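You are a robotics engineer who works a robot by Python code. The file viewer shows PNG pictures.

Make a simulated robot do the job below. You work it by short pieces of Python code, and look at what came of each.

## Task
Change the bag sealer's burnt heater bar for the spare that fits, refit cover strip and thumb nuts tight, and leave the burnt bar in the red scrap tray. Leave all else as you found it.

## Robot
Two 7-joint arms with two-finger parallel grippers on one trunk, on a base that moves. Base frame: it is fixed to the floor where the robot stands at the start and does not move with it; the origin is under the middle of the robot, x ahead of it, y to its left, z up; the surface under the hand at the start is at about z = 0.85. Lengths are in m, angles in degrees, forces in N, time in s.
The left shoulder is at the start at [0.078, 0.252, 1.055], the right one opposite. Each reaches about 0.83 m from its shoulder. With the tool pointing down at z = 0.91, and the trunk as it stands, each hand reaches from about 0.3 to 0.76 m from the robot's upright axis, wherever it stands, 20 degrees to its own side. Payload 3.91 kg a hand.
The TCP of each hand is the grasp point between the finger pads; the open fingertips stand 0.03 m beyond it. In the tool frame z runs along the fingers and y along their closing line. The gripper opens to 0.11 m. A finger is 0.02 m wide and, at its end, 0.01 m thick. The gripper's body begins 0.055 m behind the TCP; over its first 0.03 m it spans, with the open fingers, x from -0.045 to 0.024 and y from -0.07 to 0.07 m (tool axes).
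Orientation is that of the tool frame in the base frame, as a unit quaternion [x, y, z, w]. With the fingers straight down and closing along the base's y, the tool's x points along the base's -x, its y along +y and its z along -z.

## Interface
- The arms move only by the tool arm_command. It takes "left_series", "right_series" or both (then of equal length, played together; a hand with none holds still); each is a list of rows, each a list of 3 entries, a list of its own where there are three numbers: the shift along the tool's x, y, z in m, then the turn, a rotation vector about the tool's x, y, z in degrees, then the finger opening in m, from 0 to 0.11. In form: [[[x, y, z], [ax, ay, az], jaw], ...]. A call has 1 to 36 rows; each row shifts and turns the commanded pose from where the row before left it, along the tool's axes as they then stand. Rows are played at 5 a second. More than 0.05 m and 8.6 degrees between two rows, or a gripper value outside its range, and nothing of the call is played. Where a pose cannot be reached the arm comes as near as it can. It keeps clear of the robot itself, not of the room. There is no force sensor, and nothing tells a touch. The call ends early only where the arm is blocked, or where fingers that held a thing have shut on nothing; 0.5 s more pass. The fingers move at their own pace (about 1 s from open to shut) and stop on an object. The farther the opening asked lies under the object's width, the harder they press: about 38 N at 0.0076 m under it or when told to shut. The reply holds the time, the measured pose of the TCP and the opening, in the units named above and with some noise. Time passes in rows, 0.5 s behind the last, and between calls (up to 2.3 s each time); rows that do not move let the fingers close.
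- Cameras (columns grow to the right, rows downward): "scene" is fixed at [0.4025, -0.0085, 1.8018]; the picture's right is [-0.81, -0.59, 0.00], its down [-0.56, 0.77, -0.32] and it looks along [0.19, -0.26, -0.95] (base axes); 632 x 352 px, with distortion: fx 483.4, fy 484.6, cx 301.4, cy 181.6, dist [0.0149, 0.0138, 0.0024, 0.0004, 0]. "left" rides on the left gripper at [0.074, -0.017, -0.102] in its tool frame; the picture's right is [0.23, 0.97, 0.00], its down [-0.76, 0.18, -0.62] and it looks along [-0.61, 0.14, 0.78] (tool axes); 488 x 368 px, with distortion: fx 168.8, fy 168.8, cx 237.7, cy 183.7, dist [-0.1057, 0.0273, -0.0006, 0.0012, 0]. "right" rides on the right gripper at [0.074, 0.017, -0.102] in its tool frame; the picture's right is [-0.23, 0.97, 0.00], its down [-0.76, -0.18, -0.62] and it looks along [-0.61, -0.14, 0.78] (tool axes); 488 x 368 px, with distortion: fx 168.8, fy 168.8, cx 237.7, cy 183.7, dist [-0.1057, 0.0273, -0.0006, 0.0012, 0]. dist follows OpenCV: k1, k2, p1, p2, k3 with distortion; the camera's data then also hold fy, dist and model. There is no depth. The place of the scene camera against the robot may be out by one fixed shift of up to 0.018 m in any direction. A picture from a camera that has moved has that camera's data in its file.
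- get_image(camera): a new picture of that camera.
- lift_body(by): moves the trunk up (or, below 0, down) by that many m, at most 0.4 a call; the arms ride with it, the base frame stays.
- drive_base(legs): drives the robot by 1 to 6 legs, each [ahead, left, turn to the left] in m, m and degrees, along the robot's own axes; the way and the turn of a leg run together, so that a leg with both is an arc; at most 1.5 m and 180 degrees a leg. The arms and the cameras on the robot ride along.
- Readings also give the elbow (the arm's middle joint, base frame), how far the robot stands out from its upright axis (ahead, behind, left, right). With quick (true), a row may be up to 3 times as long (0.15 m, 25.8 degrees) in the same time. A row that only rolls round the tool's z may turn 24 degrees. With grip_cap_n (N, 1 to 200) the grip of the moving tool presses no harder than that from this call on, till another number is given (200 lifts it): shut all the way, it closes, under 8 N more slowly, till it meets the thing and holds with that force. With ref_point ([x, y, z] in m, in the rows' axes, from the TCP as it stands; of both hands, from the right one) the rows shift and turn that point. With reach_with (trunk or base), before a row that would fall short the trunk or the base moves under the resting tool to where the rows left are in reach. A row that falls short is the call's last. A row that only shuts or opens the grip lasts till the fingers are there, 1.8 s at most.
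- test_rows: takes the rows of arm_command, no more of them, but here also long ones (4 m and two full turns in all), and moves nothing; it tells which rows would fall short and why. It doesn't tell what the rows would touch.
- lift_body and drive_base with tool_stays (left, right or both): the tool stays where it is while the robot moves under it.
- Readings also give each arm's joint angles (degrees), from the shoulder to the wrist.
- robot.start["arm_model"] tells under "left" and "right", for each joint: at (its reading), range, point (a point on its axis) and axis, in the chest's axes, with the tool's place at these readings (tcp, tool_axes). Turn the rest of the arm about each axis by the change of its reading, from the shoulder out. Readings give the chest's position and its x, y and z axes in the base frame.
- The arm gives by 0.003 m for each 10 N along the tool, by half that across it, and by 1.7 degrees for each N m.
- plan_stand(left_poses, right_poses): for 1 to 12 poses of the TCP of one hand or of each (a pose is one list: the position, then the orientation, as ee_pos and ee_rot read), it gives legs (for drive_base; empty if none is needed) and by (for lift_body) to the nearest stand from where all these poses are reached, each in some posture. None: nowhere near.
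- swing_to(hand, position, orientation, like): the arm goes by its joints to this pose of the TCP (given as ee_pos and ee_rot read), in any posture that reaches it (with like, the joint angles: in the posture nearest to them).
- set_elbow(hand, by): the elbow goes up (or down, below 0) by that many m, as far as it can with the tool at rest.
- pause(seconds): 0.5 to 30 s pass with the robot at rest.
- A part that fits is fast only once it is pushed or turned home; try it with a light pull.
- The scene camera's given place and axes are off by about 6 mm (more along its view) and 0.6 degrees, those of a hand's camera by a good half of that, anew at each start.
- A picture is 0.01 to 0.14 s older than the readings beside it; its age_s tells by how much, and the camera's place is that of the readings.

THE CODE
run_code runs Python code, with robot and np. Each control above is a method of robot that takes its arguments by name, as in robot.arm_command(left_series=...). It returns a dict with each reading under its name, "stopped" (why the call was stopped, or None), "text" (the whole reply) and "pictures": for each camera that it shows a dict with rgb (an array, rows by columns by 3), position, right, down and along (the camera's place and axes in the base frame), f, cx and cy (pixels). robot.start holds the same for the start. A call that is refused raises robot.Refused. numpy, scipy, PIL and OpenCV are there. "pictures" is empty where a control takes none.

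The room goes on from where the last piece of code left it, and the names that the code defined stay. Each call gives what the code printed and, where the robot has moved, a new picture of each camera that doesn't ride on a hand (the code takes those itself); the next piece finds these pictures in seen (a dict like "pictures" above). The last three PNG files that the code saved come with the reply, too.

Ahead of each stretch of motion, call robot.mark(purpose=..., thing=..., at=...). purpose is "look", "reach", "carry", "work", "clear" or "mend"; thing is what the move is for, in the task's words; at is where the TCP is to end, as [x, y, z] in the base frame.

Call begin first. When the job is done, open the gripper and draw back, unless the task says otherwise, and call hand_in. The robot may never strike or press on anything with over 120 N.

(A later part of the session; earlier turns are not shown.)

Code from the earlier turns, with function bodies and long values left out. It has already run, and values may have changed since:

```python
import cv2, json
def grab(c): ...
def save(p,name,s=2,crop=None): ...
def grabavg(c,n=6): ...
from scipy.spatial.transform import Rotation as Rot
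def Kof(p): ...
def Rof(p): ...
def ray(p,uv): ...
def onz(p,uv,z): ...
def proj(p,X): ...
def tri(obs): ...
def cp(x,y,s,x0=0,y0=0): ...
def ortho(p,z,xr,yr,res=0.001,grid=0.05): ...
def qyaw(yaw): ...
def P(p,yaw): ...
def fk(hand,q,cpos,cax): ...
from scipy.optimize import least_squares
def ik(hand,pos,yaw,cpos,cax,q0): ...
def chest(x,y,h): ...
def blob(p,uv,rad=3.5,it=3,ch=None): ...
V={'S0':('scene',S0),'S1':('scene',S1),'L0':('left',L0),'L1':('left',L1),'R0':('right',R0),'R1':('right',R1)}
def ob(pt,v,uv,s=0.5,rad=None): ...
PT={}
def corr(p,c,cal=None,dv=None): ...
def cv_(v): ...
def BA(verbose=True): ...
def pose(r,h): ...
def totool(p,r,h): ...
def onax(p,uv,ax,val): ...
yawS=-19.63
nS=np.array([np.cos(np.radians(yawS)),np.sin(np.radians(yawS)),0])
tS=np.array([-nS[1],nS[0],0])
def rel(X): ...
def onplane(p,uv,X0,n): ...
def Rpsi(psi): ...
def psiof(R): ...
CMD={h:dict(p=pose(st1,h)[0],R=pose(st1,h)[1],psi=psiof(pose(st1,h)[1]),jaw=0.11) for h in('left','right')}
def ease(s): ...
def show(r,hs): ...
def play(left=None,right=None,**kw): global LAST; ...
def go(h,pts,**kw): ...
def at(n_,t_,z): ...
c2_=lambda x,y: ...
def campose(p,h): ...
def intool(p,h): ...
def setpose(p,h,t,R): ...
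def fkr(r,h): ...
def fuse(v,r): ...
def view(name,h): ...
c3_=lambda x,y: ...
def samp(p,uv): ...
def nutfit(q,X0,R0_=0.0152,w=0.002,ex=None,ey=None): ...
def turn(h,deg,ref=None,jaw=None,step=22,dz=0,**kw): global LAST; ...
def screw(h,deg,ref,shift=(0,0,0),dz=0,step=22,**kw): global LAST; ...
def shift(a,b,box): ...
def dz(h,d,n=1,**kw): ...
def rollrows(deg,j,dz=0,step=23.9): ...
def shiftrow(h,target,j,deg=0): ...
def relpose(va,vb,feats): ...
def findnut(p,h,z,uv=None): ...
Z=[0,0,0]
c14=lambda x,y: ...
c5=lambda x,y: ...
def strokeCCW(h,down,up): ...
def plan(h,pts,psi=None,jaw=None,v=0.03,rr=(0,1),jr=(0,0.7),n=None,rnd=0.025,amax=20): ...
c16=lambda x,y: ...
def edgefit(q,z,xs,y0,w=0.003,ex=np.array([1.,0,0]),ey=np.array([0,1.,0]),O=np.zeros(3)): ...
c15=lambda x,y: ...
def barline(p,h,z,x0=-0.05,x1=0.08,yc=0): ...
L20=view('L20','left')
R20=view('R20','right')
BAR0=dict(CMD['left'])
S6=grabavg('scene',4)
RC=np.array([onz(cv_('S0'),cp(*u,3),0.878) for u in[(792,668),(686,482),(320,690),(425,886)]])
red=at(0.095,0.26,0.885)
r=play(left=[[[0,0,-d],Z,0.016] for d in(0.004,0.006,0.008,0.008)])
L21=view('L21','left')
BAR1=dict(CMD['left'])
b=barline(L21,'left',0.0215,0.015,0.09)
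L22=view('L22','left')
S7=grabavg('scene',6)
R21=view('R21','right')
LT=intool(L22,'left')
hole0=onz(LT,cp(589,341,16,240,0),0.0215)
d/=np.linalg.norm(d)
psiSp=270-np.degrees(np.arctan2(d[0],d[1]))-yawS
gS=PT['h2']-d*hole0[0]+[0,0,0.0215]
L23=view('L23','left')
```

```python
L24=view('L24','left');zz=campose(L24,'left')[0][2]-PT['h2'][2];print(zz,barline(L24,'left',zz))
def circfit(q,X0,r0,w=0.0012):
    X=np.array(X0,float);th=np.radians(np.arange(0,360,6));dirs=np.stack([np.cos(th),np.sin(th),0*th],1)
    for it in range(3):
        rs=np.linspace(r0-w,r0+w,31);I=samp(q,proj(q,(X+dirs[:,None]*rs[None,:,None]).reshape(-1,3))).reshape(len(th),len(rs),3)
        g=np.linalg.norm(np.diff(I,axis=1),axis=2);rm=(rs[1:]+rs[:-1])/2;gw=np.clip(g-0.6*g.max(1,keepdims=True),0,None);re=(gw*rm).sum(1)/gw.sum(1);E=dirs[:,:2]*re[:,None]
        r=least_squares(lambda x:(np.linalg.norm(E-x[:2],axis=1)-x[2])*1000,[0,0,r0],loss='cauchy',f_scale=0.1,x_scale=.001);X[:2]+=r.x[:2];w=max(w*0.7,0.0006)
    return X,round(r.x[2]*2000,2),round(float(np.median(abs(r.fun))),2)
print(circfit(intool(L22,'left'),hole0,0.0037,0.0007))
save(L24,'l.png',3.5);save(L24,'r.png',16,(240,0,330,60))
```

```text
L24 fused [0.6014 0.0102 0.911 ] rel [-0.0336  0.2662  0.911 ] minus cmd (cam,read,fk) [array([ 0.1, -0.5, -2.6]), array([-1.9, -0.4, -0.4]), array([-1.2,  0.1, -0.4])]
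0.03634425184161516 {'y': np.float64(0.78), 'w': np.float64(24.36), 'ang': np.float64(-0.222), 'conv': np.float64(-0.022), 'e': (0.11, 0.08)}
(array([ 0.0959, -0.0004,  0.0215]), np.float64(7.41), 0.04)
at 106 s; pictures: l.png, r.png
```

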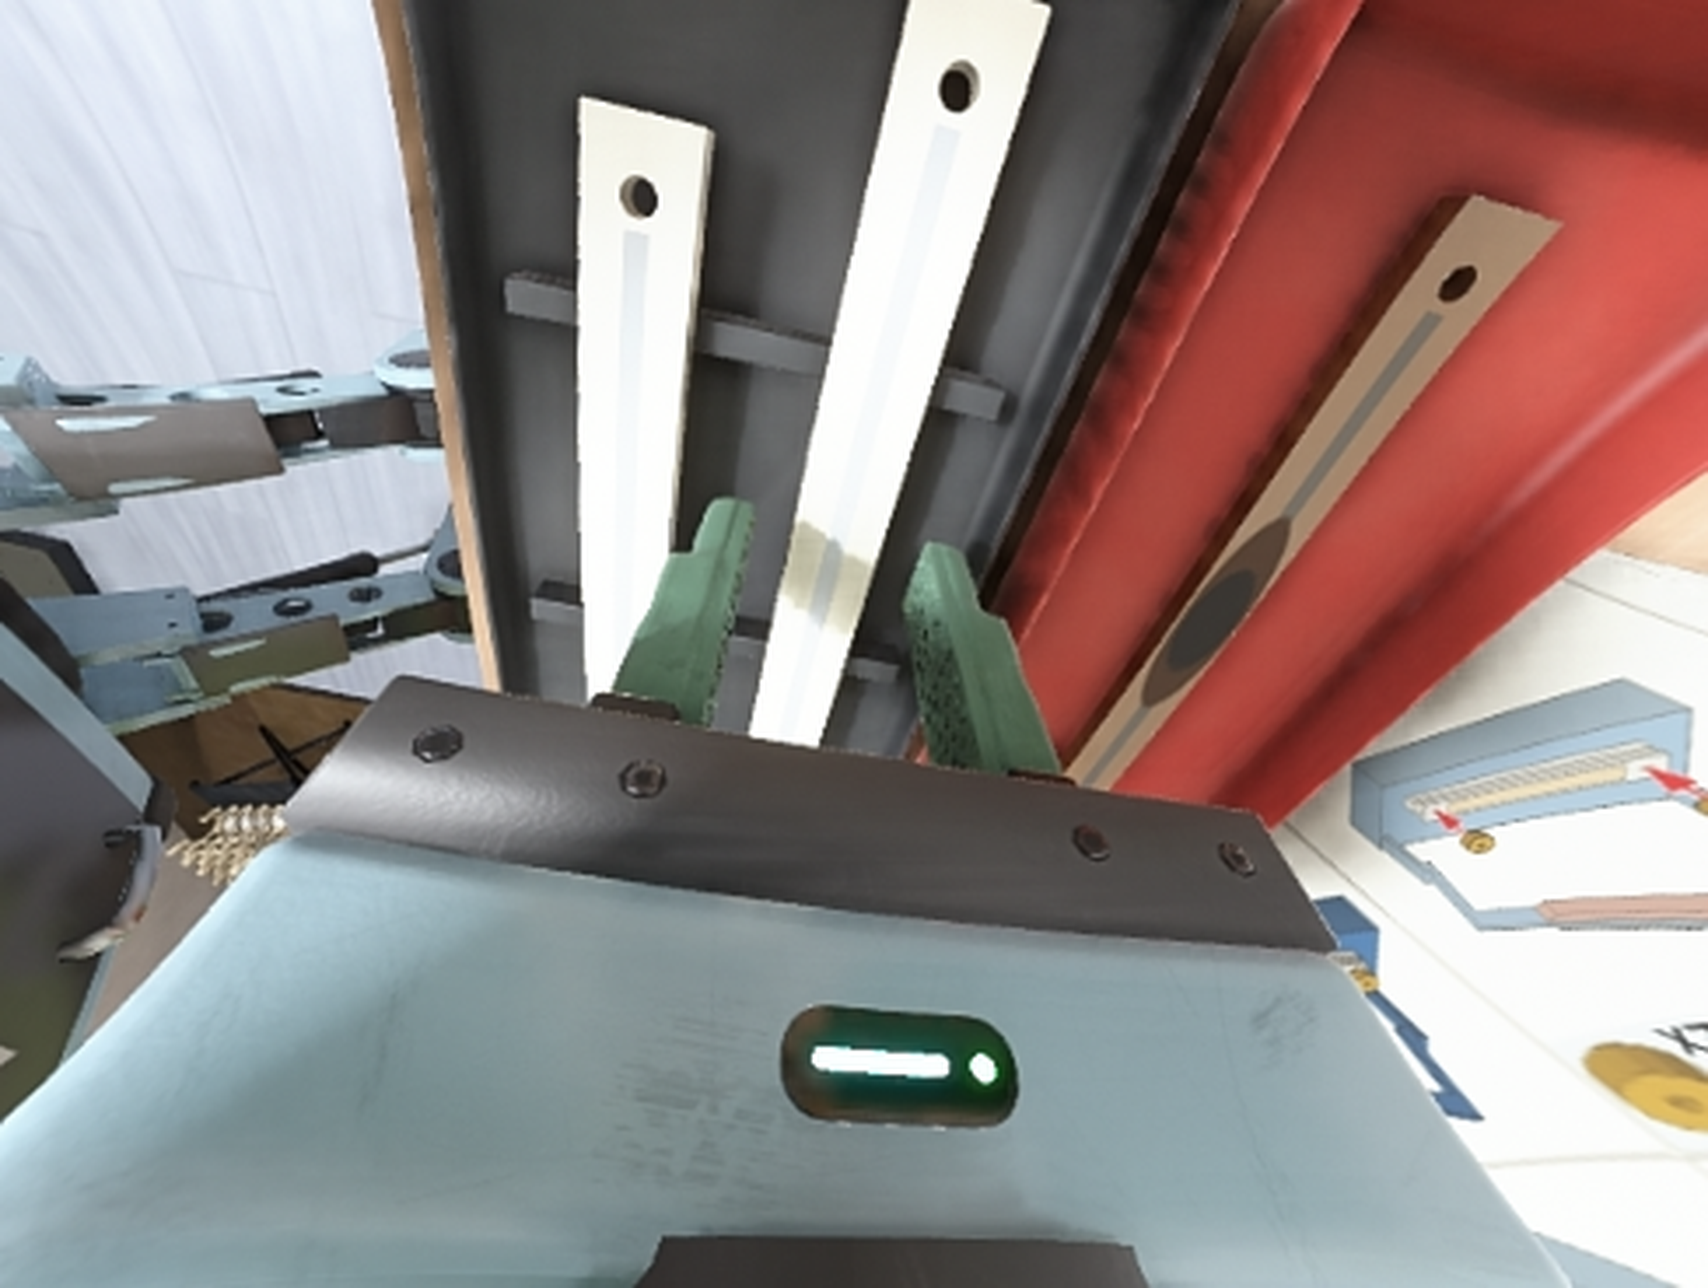

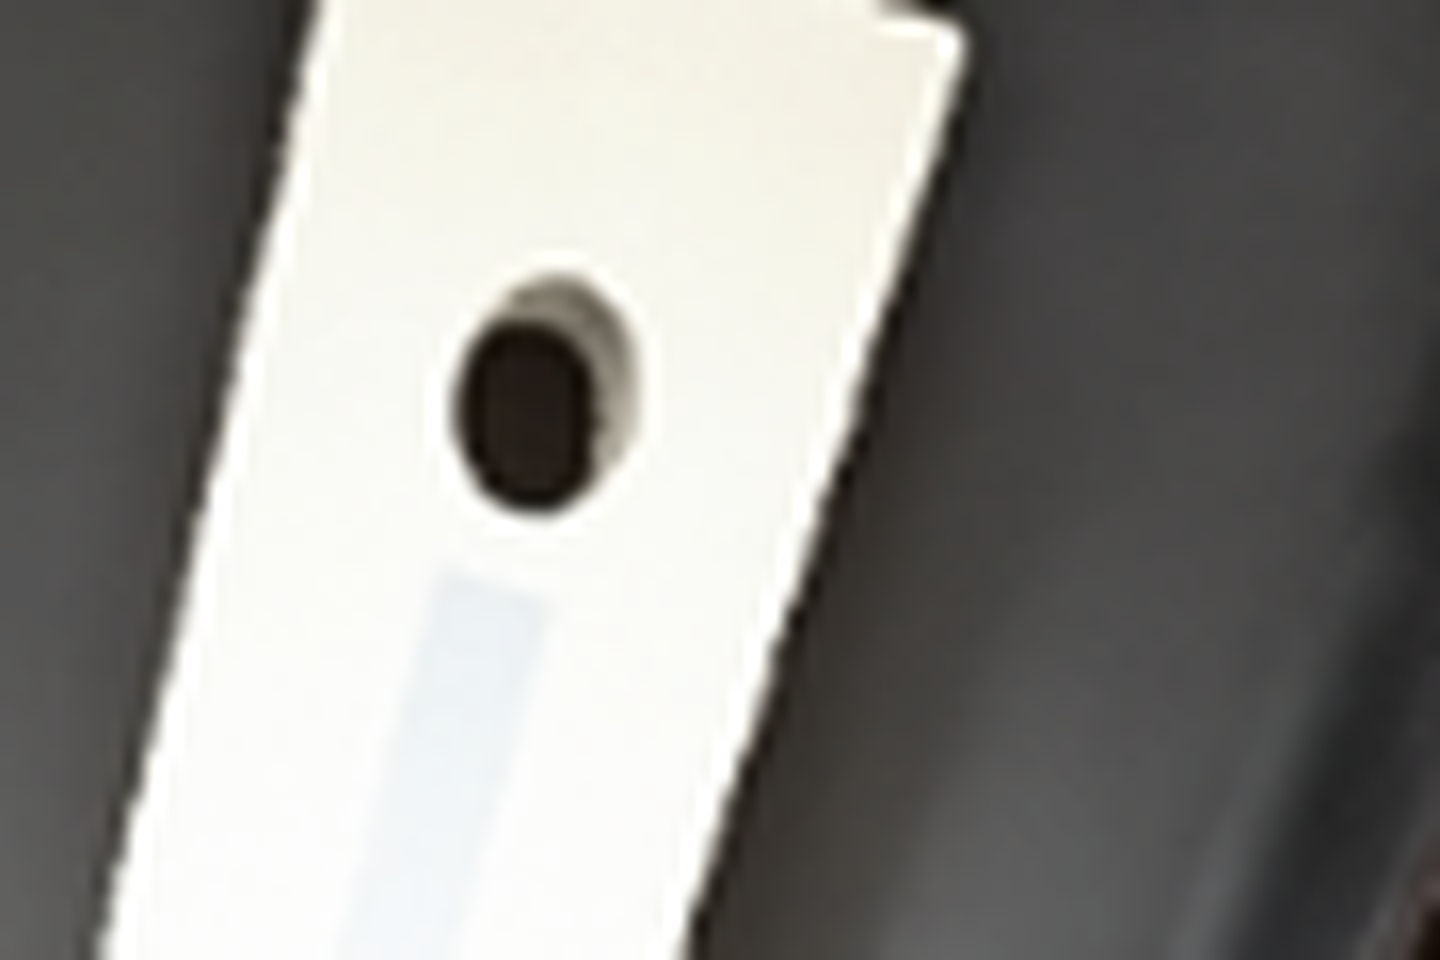

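```python
q=intool(L24,'left');hs=circfit(q,onz(q,cp(546,395,16,240,0),zz),0.0037,0.0007);print(hs)
c=CMD['left']
play(left=plan('left',[c['p']+c['R']@np.array([hs[0][0]-0.0959,0.0011,0.0152])],psi=c['psi']+0.18,n=3)+[[Z,Z,0.016]])
```

```text
(array([0.0966, 0.0006, 0.0363]), np.float64(7.29), 0.05)
t 107.0 left pos [0.6043 0.0118 0.898 ] rel [-0.0314  0.2687  0.898 ] psi -92.23 err mm [0.7 1.1 1.1] rot [0.13 0.22 0.16] gap 0.0232 q [147.7, 53.2, -116.4, 110.8, -78.0, 79.6, 142.2] STOP: None
at 107 s; pictures: scene
```

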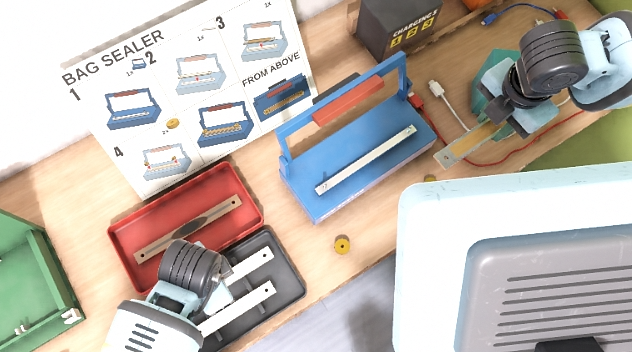

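```python
L25=view('L25','left');print(barline(L25,'left',0.0215,0.015,0.09),circfit(intool(L25,'left'),hole0,0.0037,0.0012))
save(np.hstack([L22['rgb'][0:220,190:320],L25['rgb'][0:220,190:320]]),'l.png',6)
```

```text
L25 fused [0.6042 0.011  0.8977] rel [-0.0312  0.2679  0.8977] minus cmd (cam,read,fk) [array([ 0.8, -1.1,  0.3]), array([0.7, 1.1, 1.1]), array([0.2, 0.9, 1. ])]
{'y': np.float64(-0.22), 'w': np.float64(24.36), 'ang': np.float64(0.12), 'conv': np.float64(-0.131), 'e': (0.09, 0.06)} (array([0.0942, 0.0001, 0.0215]), np.float64(7.28), 0.07)
at 107 s; pictures: l.png
```

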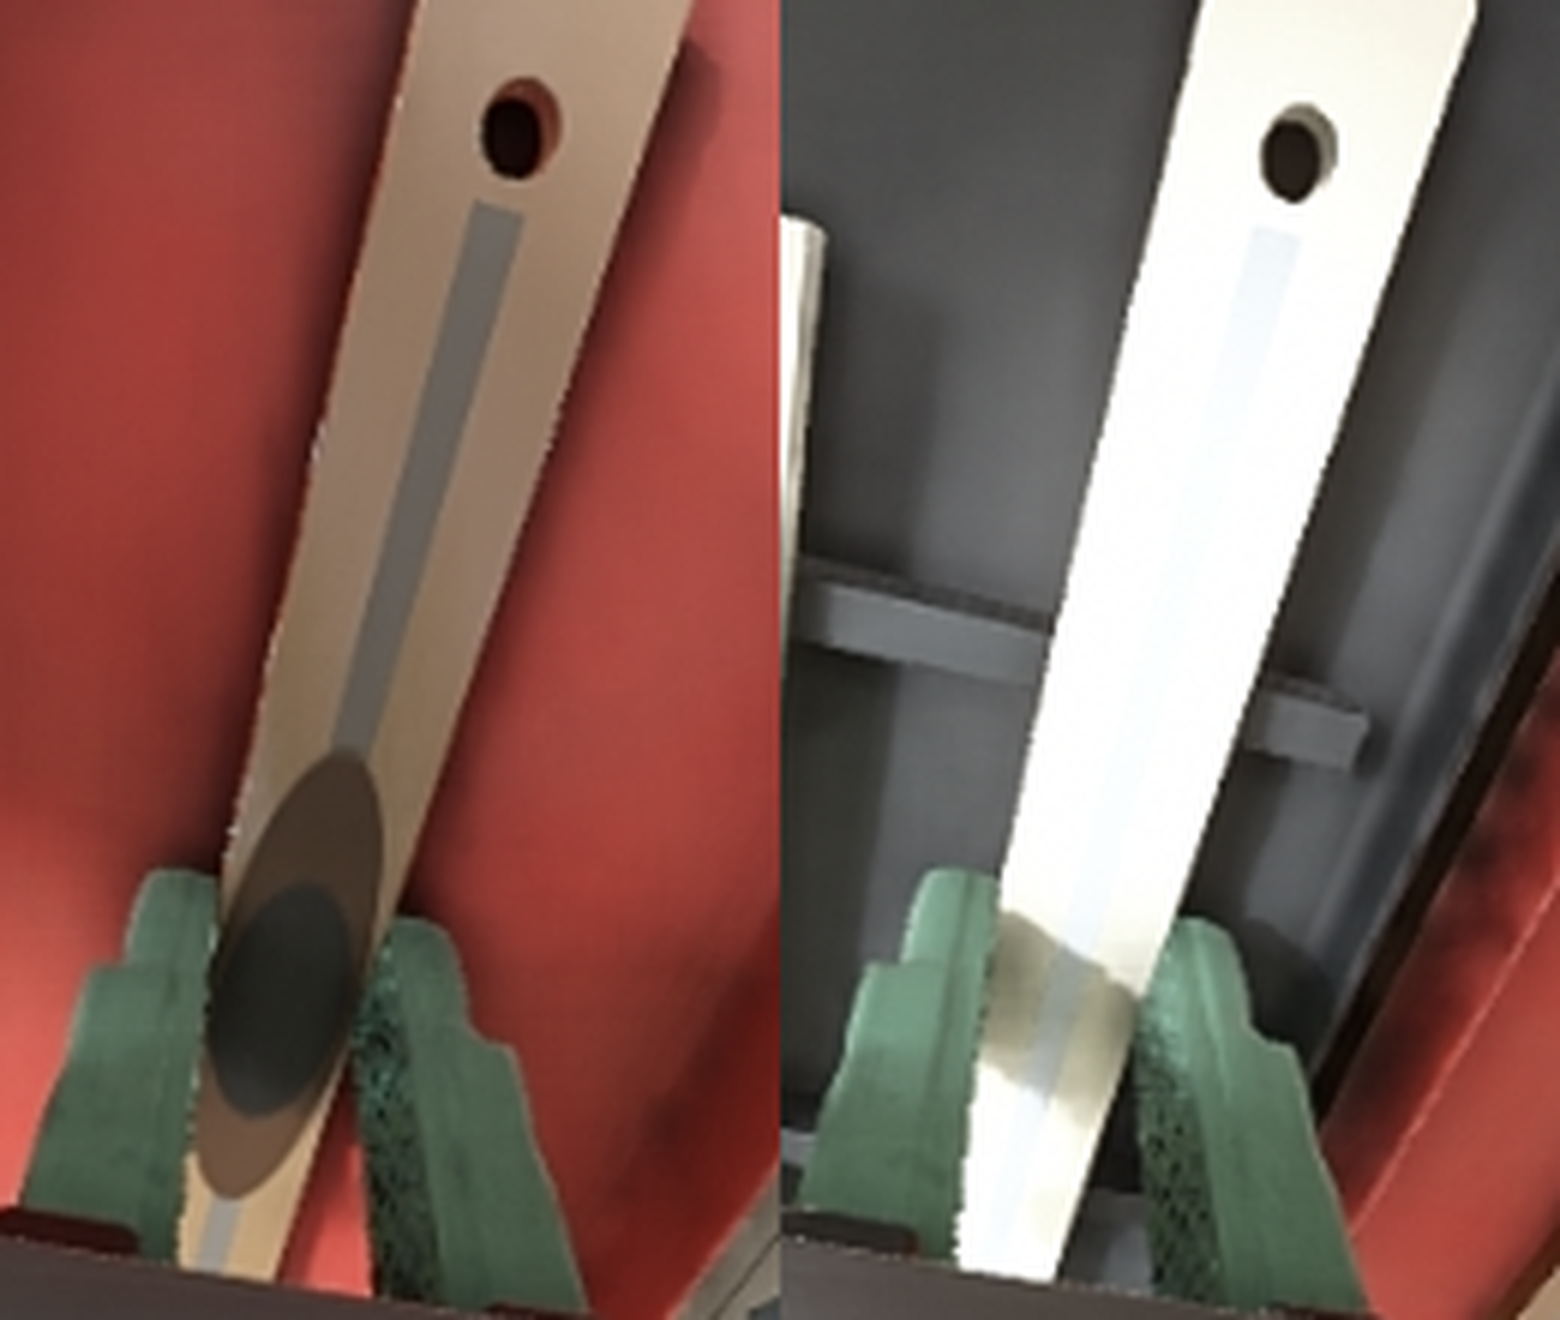

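```python
tg=BAR1['p']+BAR1['R']@np.array([0.0015,0,0])+[0,0,0.002]
robot.mark(purpose='carry',thing='long spare heater bar',at=(tg-[0,0,0.027]).tolist())
c=CMD['left']
rows=plan('left',[np.r_[(c['p']-0.02*tS)[:2],0.995],np.r_[tg[:2],0.993],tg],psi=270,v=0.045,rnd=0.05)
t_=robot.test_rows(left_series=rows)['text'];print(len(rows),t_)
if t_.startswith('every'): play(left=rows)
```

```text
14 every row is in reach
t 110.2 left pos [ 0.5148 -0.339   0.9761] rel [ 0.0022 -0.0918  0.9761] psi -90.16 err mm [ 2.4 -0.  -1.9] rot [-0.03 -0.16 -0.16] gap 0.0233 q [145.6, -6.0, -104.9, 64.4, -62.1, 85.3, 157.4] STOP: None
at 110 s; pictures: scene
```

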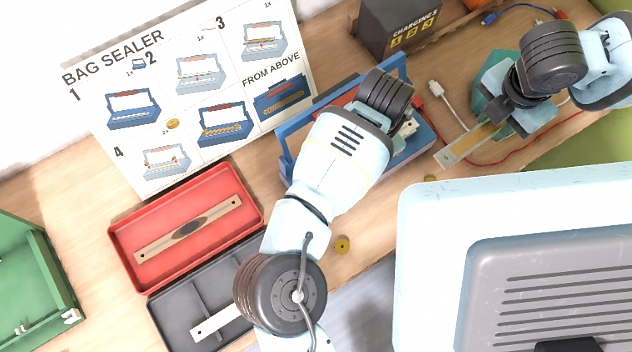

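```python
L26=view('L26','left');R22=view('R22','right');S8=grabavg('scene',6)
print(barline(L26,'left',0.0228,0.015,0.09),circfit(intool(L26,'left'),[0.0944,0.0002,0.0228],0.0037,0.0007))
FL=[((138,167,172,194),0.865),((345,160,385,190),0.862),((388,160,415,186),0.89),((430,165,460,195),0.92),((455,90,488,120),0.89),((5,190,75,232),0.2),((30,45,80,72),0.3),((85,160,117,194),0.0),((400,188,440,214),0.915)]
print(relpose('L21','L26',FL))
save(np.hstack([L21['rgb'],L26['rgb']]),'s.png',2)
save(np.hstack([L21['rgb'][0:50,250:305],L26['rgb'][0:50,250:305]]),'l.png',16)
save(np.hstack([p['rgb'][160:205,165:205] for p in(R20,R21,R22)]),'r.png',14)
```

```text
L26 fused [ 0.5153 -0.3395  0.9758] rel [ 0.0028 -0.0921  0.9758] minus cmd (cam,read,fk) [array([ 3.6, -1.2, -2.8]), array([ 2.4, -0. , -1.9]), array([ 2.6, -0.5, -2. ])]
R22 fused [ 0.3579 -0.4779  1.0503] rel [-0.0989 -0.2753  1.0503] minus cmd (cam,read,fk) [array([ 2.1, -1.3, -0.7]), array([ 0.3, -0.9,  0.6]), array([0.4, 0.5, 0.9])]
{'y': np.float64(-0.2), 'w': np.float64(24.47), 'ang': np.float64(0.163), 'conv': np.float64(-0.05), 'e': (0.07, 0.05)} (array([0.0944, 0.0002, 0.0228]), np.float64(7.51), 0.05)
Traceback (most recent call last):
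  File "code57", line 5, in <module>
    print(relpose('L21','L26',FL))
          ~~~~~~~^^^^^^^^^^^^^^^^
  File "code26", line 10, in relpose
    c0=((b[0]+b[2]-1)/2,(b[1]+b[3]-1)/2);s_,cc=shift(V[va][1],V[vb][1],b);X.append(onz(qa,c0,z));U.append(np.array(c0)+s_)
                                               ~~~~~^^^^^^^^^^^^^^^^^^^^^
  File "code20", line 5, in shift
    cc,W=cv2.findTransformECC(A_[y0:y1,x0:x1],B_,W,cv2.MOTION_TRANSLATION,(3,100,1e-6),None,3)
         ~~~~~~~~~~~~~~~~~~~~^^^^^^^^^^^^^^^^^^^^^^^^^^^^^^^^^^^^^^^^^^^^^^^^^^^^^^^^^^^^^^^^^
cv2.error: OpenCV(4.12.0) /io/opencv/modules/video/src/ecc.cpp:589: error: (-7:Iterations do not converge) The algorithm stopped before its convergence. The correlation is going to be minimized. Images may be uncorrelated or non-overlapped in function 'findTransformECC'
at 110 s; pictures: none, as the robot has not moved
```

```python
def shift(a,b,box,sr=12):
    f=lambda p:cv2.cvtColor(p['rgb'],cv2.COLOR_RGB2GRAY).astype(np.float32)
    hp=lambda g:cv2.GaussianBlur(g,(0,0),0.7)-cv2.GaussianBlur(g,(0,0),3)
    A_,B_=hp(f(a)),hp(f(b));x0,y0,x1,y1=box
    X0,Y0=max(0,x0-sr),max(0,y0-sr);m=cv2.matchTemplate(B_[Y0:y1+sr,X0:x1+sr],A_[y0:y1,x0:x1],cv2.TM_CCOEFF_NORMED);k=np.unravel_index(m.argmax(),m.shape)
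    W=np.array([[1,0,X0+k[1]],[0,1,Y0+k[0]]],np.float32)
    try: cc,W=cv2.findTransformECC(A_[y0:y1,x0:x1],B_,W,cv2.MOTION_TRANSLATION,(3,100,1e-6),None,1)
    except cv2.error: cc=0
    return (W[:,2]-[x0,y0]).round(2),round(cc,3)
def relpose(va,vb,feats):
    qa=corr(V[va][1],V[va][0]);X=[];U=[];C_=[]
    for b,z in feats:
        c0=((b[0]+b[2]-1)/2,(b[1]+b[3]-1)/2);s_,cc=shift(V[va][1],V[vb][1],b);C_.append(cc)
        if cc>0.75: X.append(onz(qa,c0,z));U.append(np.array(c0)+s_)
    h=V[va][0];Rr=campose(V[vb][1],h)[1]@campose(V[va][1],h)[1].T;pr=Rof(qa).T@Rot.from_matrix(Rr).as_rotvec()
    f=lambda x:np.r_[(proj(corr(qa,None,x),X)-np.array(U)).ravel(),(x[3:]-pr)/np.radians(0.15)*0.15]
    r=least_squares(f,np.zeros(6),x_scale=.001,loss='soft_l1',f_scale=0.2);qb=corr(qa,None,r.x);d=(campose(qb,h)[0]-campose(qa,h)[0])*1000;a=np.degrees(Rof(qa)@r.x[3:])
    return 'ntz',np.array([d@nS,d@tS,d[2]]).round(2),'rot',np.array([a@nS,a@tS,a[2]]).round(2),r.fun.round(2),C_
FL=[((145,155,178,185),0.865),((335,148,365,176),0.862),((368,152,402,178),0.89),((410,155,440,182),0.92),((8,188,75,232),0.2),((30,45,80,75),0.3),((85,155,117,194),0.0),((383,178,415,203),0.915)]
print(relpose('L21','L26',FL))
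im=L21['rgb'].copy()
for b,z in FL: cv2.rectangle(im,b[:2],b[2:],(255,0,255),1)
save(np.hstack([im,L26['rgb']]),'s.png',2)
save(np.hstack([L21['rgb'][0:50,250:305],L26['rgb'][0:50,250:305]]),'l.png',16)
save(np.hstack([p['rgb'][160:205,165:205] for p in(R20,R21,R22)]),'r.png',14)
```

```text
('ntz', array([2.74, 1.56, 0.62]), 'rot', array([ 0.03, -0.14, -0.08]), array([-0.01,  0.08,  0.04, -0.07, -0.04,  0.01,  0.  ,  0.1 ,  0.07, -0.12, -0.03, -0.01,  0.  , -0.07,  0.  ]), [0.972, 0.964, 0.995, 0.655, 0.909, 0.972, 0.968, 0.741])
at 110 s; pictures: s.png, l.png, r.png
```

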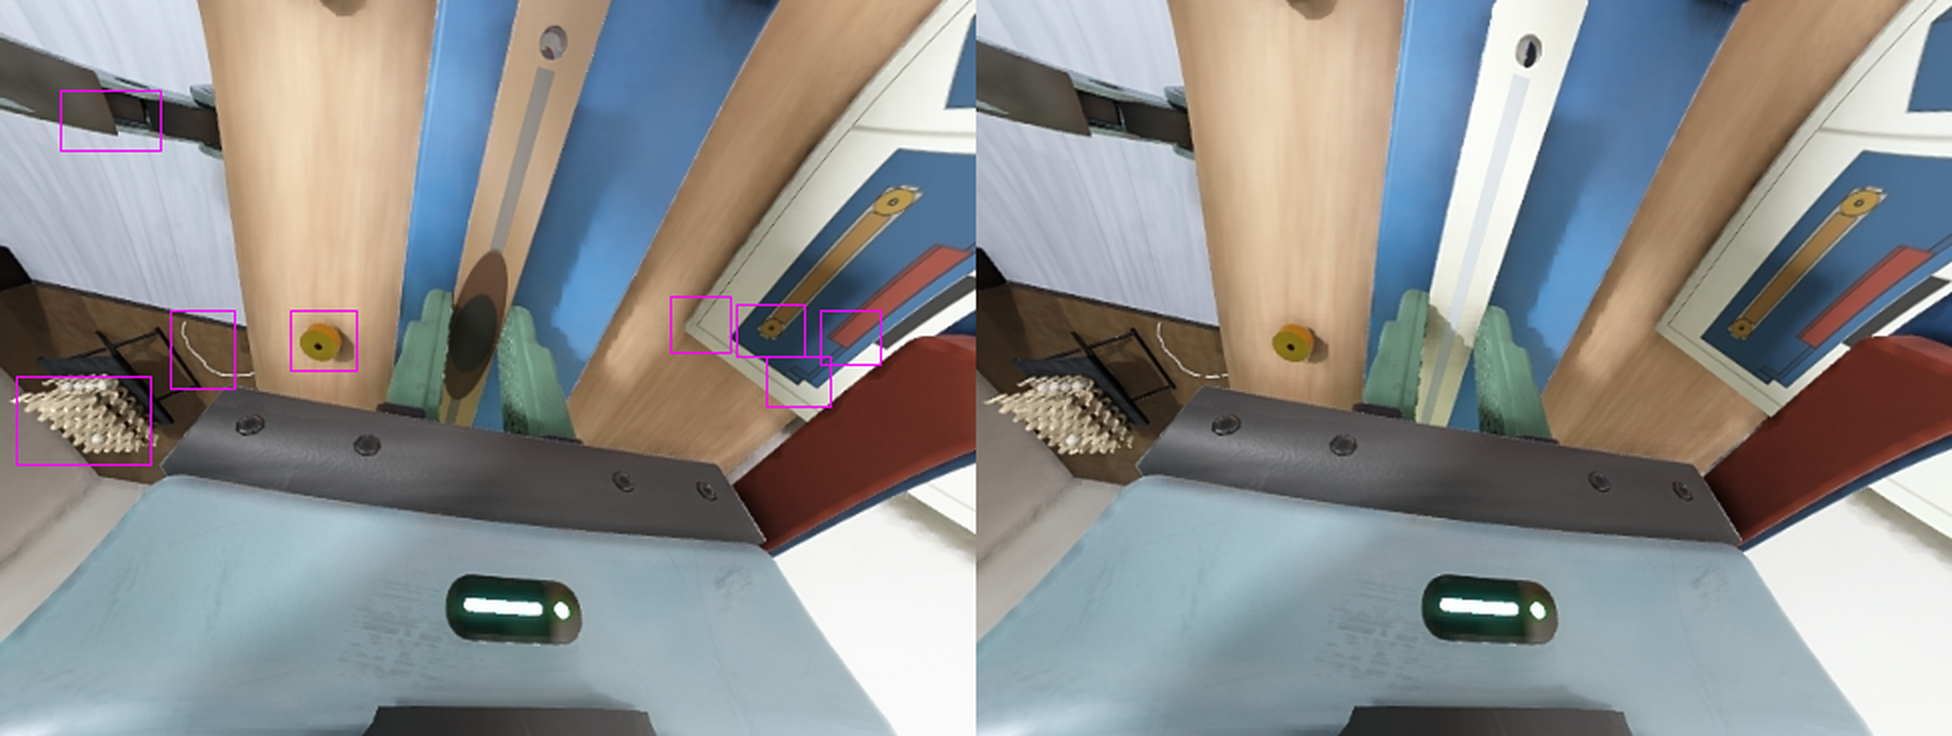

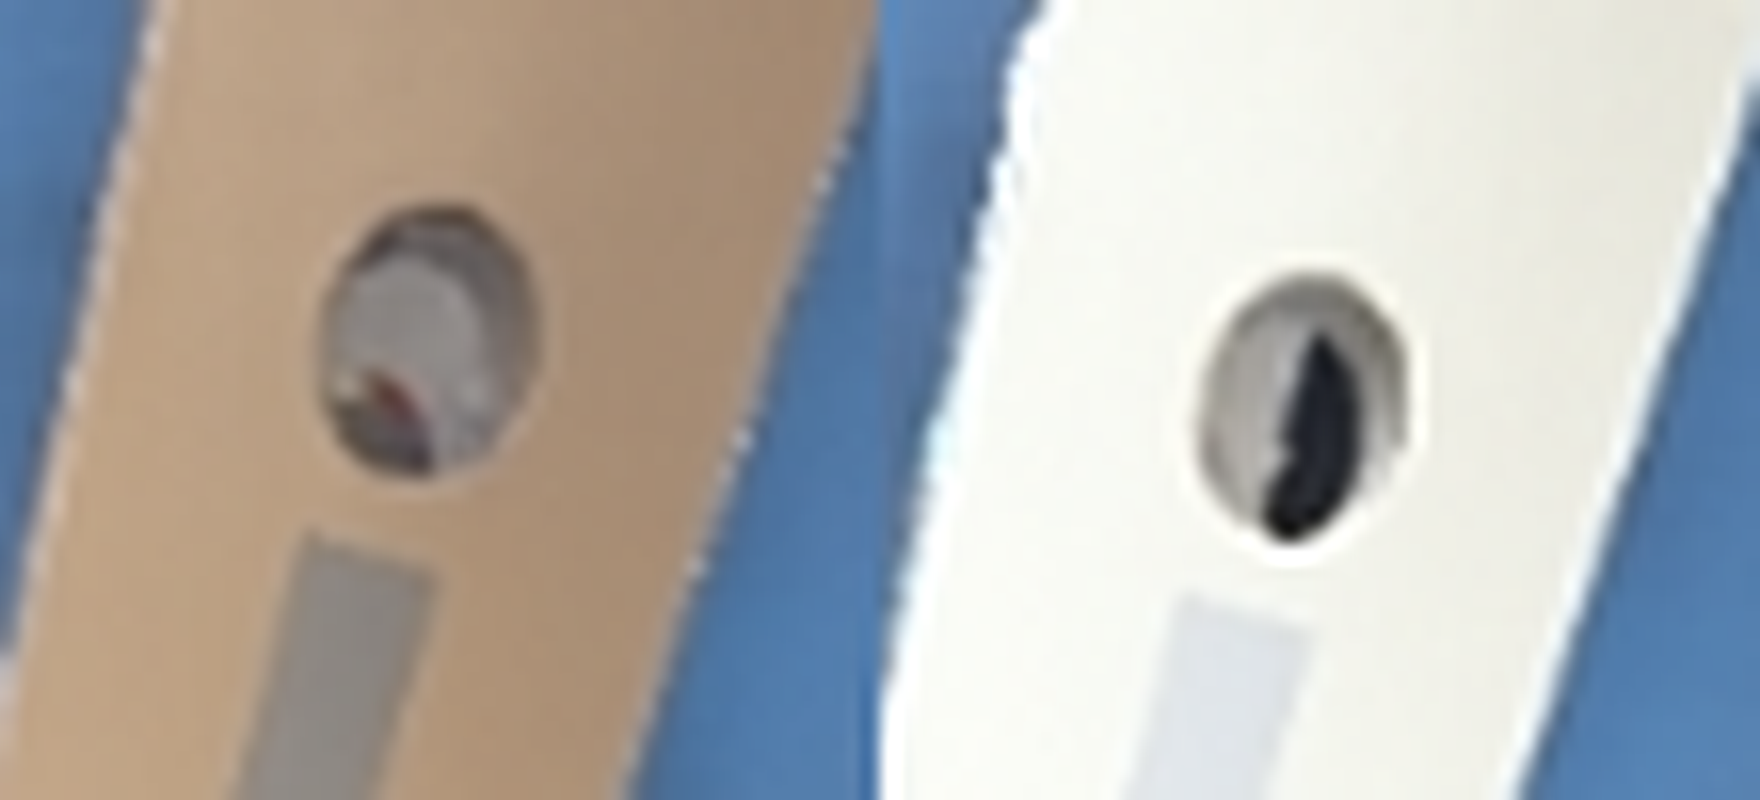

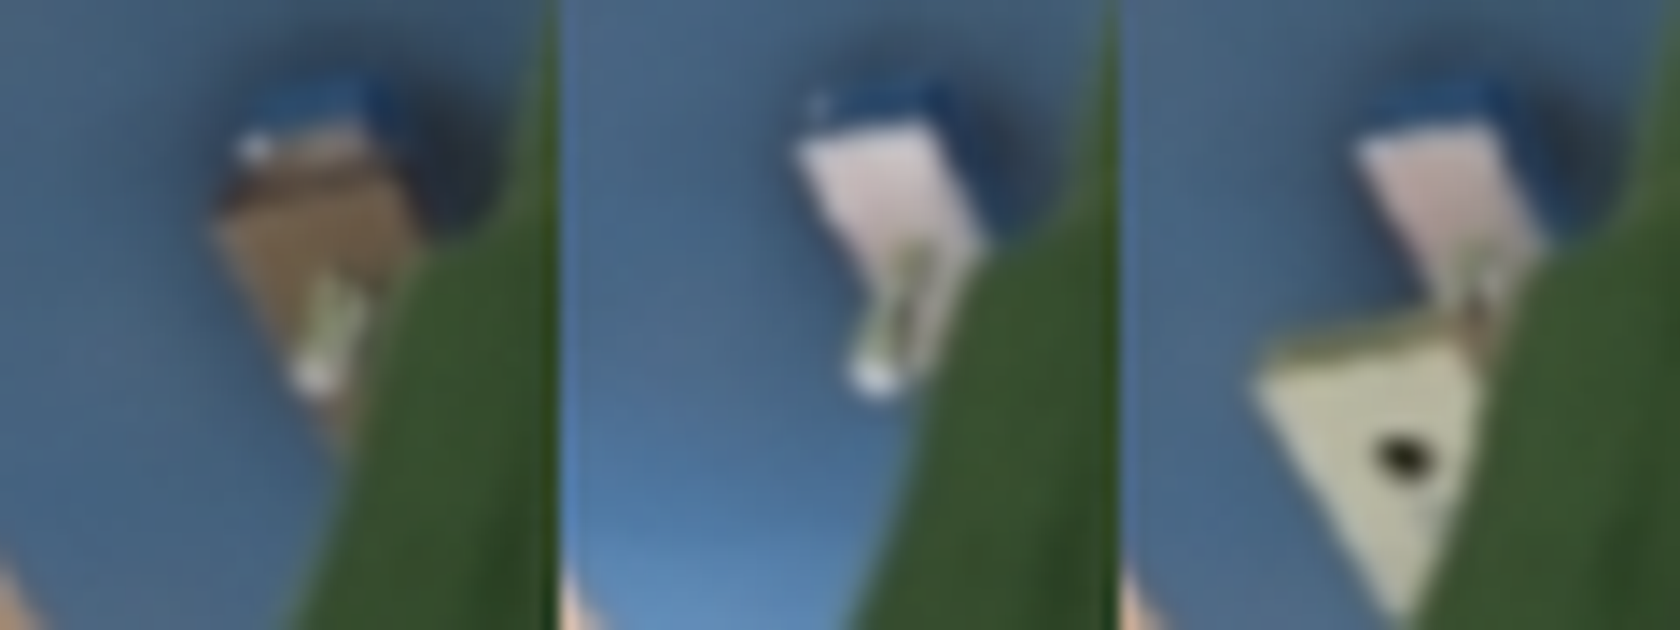

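```python
def bblob(p,uv,rad):
    q=dict(p);q['rgb']=255-p['rgb'];return blob(q,uv,rad)
qR=cv_('R21');s21=shift(R21,R22,(115,135,205,190));s20=shift(R21,R20,(115,135,205,190));print(s21,s20)
uS=cp(316,379,14,165,160);uH=np.array(blob(R22,cp(285,457,14,165,160),3.5))-s21[0]
print('R stud',rel(onz(qR,uS,0.941)),'hole',rel(onz(qR,uH,0.953)))
print('L20 stud',circfit(intool(L20,'left'),onz(intool(L20,'left'),cp(688,248,16,240,0),0.0075),0.0021,0.0006))
for z in(0.0055,0.0075,0.0095):print(z,onz(intool(L20,'left'),cp(688,248,16,240,0),z))
print('L21 stud',onz(intool(L21,'left'),cp(363,465,16,250,0),0.0335))
save(np.hstack([p['rgb'][110:145,395:430] for p in(S6,S7,S8)]),'s.png',16)
```

```text
(array([ 0.01, -0.14]), 0.854) (array([ 0.11, -0.35]), 0.815)
R stud [ 0.0013 -0.1997  0.941 ] hole [ 0.0028 -0.1977  0.953 ]
L20 stud (array([ 0.0963, -0.0001,  0.0075]), np.float64(4.1), 0.04)
0.0055 [ 0.096  -0.0004  0.0055]
0.0075 [ 0.0964 -0.0001  0.0075]
0.0095 [0.0968 0.0002 0.0095]
L21 stud [0.094  0.     0.0335]
at 110 s; pictures: s.png
```

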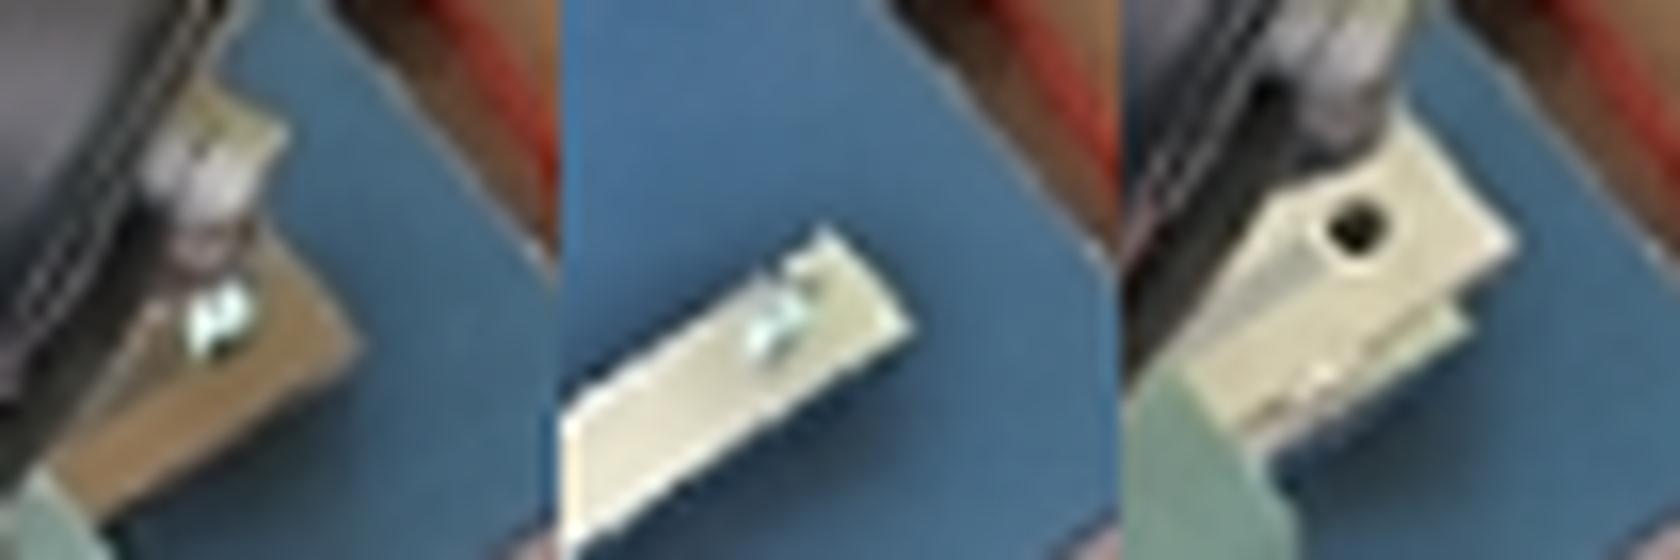

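```python
def chkbar(name):
    p=view(name,'left');Rr=grabavg('right',5);Ss=grabavg('scene',5);rp=relpose('L21',name,FL);print(rp[:4]);z=0.9746+rp[1][2]/1000-0.0225
    s_=shift(R21,Rr,(115,135,205,190))[0];X=at(0.001,-0.1995,z)
    try:
        print('B err right cam',(rel(onz(qR,np.array(blob(Rr,proj(qR,X)[0]+s_,3.5))-s_,z))-rel(onz(qR,uS,0.941)))*1000)
        print('B err scene',(rel(onz(cv_('S0'),blob(Ss,proj(cv_('S0'),X)[0],3),z))-rel(onz(cv_('S0'),proj(cv_('S0'),nutfit(cv_('S0'),PT['nB'],w=0.003)[0])[0],0.948)))*1000)
    except Exception as e: print(e)
    print('A err n,t',rp[1][0]+0.2-np.radians(rp[3][2])*94,rp[1][1]+0.4)
    save(np.hstack([cv2.resize(a,(640,640),interpolation=cv2.INTER_CUBIC) for a in(p['rgb'][0:50,250:300],Rr['rgb'][162:207,163:208],Ss['rgb'][110:145,395:430])]),'l.png',1)
chkbar('L26')
c=CMD['left']
play(left=plan('left',[c['p']-0.0013*nS-0.0015*tS-[0,0,0.001]],psi=270.3,n=2))
```

```text
L26 fused [ 0.5153 -0.3395  0.9758] rel [ 0.0028 -0.0921  0.9758] minus cmd (cam,read,fk) [array([ 3.6, -1.2, -2.8]), array([ 2.4, -0. , -1.9]), array([ 2.6, -0.5, -2. ])]
('ntz', array([2.75, 1.57, 0.63]), 'rot', array([ 0.03, -0.14, -0.08]))
B err right cam [ 1.6711  2.1749 11.73  ]
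B err scene [1.8949 1.4745 4.73  ]
A err n,t 3.0812487597499736 1.9700000000000002
t 110.9 left pos [ 0.511  -0.3406  0.9762] rel [-0.0009 -0.0945  0.9762] psi -89.75 err mm [ 0.3 -0.7 -0.8] rot [-0.12 -0.23 -0.05] gap 0.0233 q [145.8, -5.9, -104.9, 65.2, -62.0, 85.0, 158.6] STOP: None
at 111 s; pictures: scene, l.png
```

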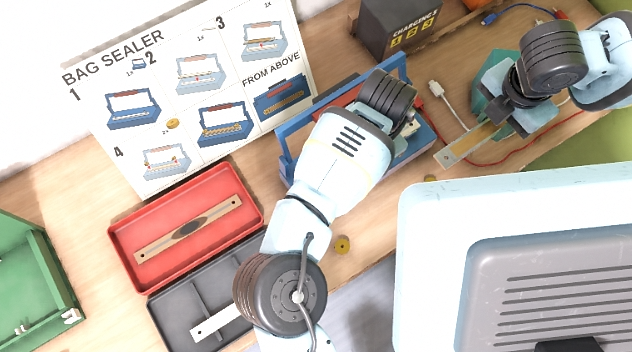

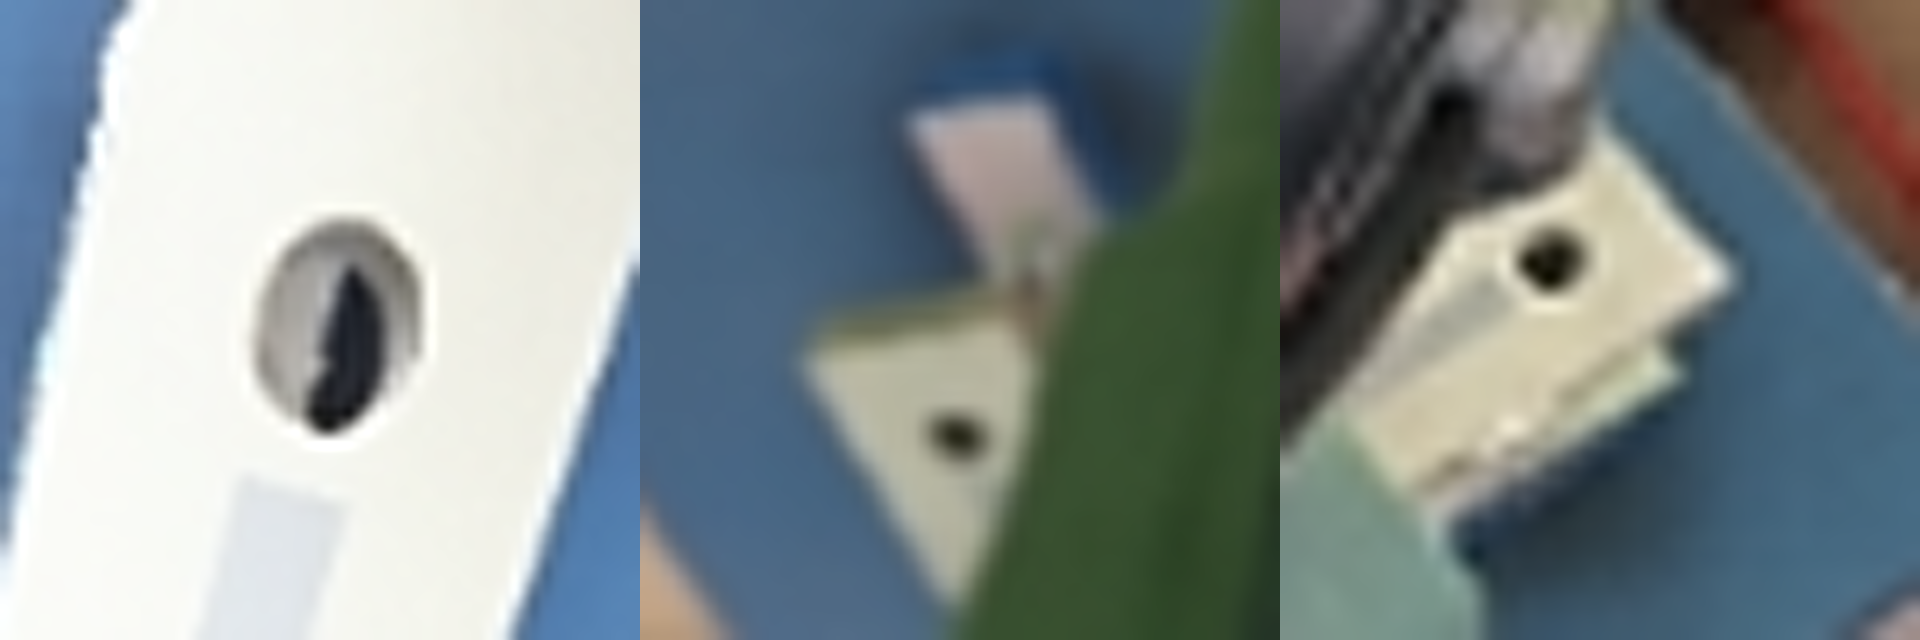

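```python
chkbar('L27')
```

```text
L27 fused [ 0.5116 -0.3403  0.9758] rel [-0.0004 -0.094   0.9758] minus cmd (cam,read,fk) [array([ 1.7, -0.9, -1.7]), array([ 0.3, -0.7, -0.8]), array([ 0.8,  0.5, -1.1])]
('ntz', array([0.11, 0.19, 0.42]), 'rot', array([ 0.04, -0.14,  0.49]))
B err right cam [-0.8721  0.7387 11.52  ]
B err scene [ 2.0714 -0.6083  4.52  ]
A err n,t -0.49389865346858824 0.5900000000000001
at 111 s; pictures: l.png
```

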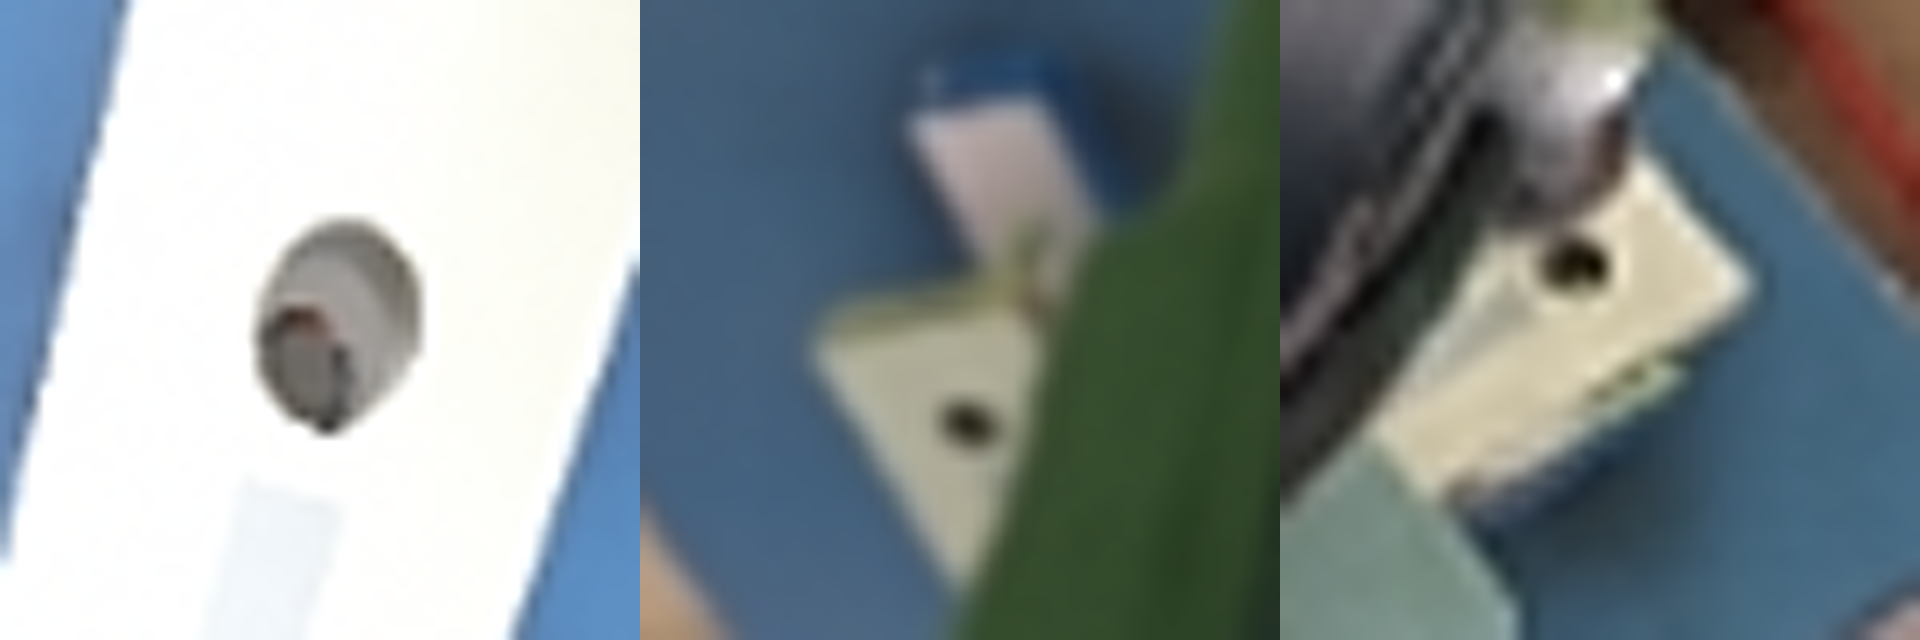

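```python
c=CMD['left']
r=play(left=plan('left',[c['p']+0.0002*nS-0.0002*tS-[0,0,0.009]],n=4))
L28=view('L28','left');b=barline(L28,'left',0.0228,0.015,0.09);print(b,c['p'][2],BAR0['p'][2])
zf=campose(L28,'left')[0][2]
if zf-c['p'][2]<0.0005 and abs(b['conv'])<0.2 and not r['stopped']:
    play(left=plan('left',[np.r_[c['p'][:2],0.9485]],n=5))
L29=view('L29','left');Rr=grabavg('right',4);Ss=grabavg('scene',4);print(barline(L29,'left',0.0228,0.015,0.09))
save(np.hstack([cv2.resize(a,(480,480),interpolation=cv2.INTER_CUBIC) for a in(L28['rgb'][0:50,250:300],L29['rgb'][0:50,250:300],Rr['rgb'][162:207,163:208],Ss['rgb'][110:145,395:430])]),'l.png',1)
```

```text
t 112.0 left pos [ 0.511  -0.3409  0.9668] rel [-0.0008 -0.0948  0.9668] psi -89.91 err mm [ 0.2 -0.7 -1.2] rot [-0.05 -0.32 -0.21] gap 0.0233 q [145.2, -6.0, -105.4, 65.8, -62.5, 84.1, 158.9] STOP: None
L28 fused [ 0.511  -0.3406  0.9669] rel [-0.0009 -0.0946  0.9669] minus cmd (cam,read,fk) [array([ 0.6, -0.7, -1.4]), array([ 0.2, -0.7, -1.2]), array([-0.2,  0.1, -0.9])]
{'y': np.float64(-0.11), 'w': np.float64(24.38), 'ang': np.float64(0.128), 'conv': np.float64(0.051), 'e': (0.08, 0.06)} 0.968 0.95
t 113.4 left pos [ 0.5106 -0.3391  0.9495] rel [-0.0017 -0.0933  0.9495] psi -89.91 err mm [-0.2  1.1  1. ] rot [-0.12 -0.23 -0.21] gap 0.0233 q [143.8, -5.8, -106.3, 66.9, -63.5, 82.3, 159.6] STOP: None
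L29 fused [ 0.5112 -0.34    0.9491] rel [-0.0009 -0.0939  0.9491] minus cmd (cam,read,fk) [array([ 1.2, -0.4, -0.3]), array([-0.2,  1.1,  1. ]), array([0.3, 0. , 1.2])]
{'y': np.float64(-0.11), 'w': np.float64(24.4), 'ang': np.float64(0.136), 'conv': np.float64(0.02), 'e': (0.07, 0.05)}
at 113 s; pictures: scene, l.png
```

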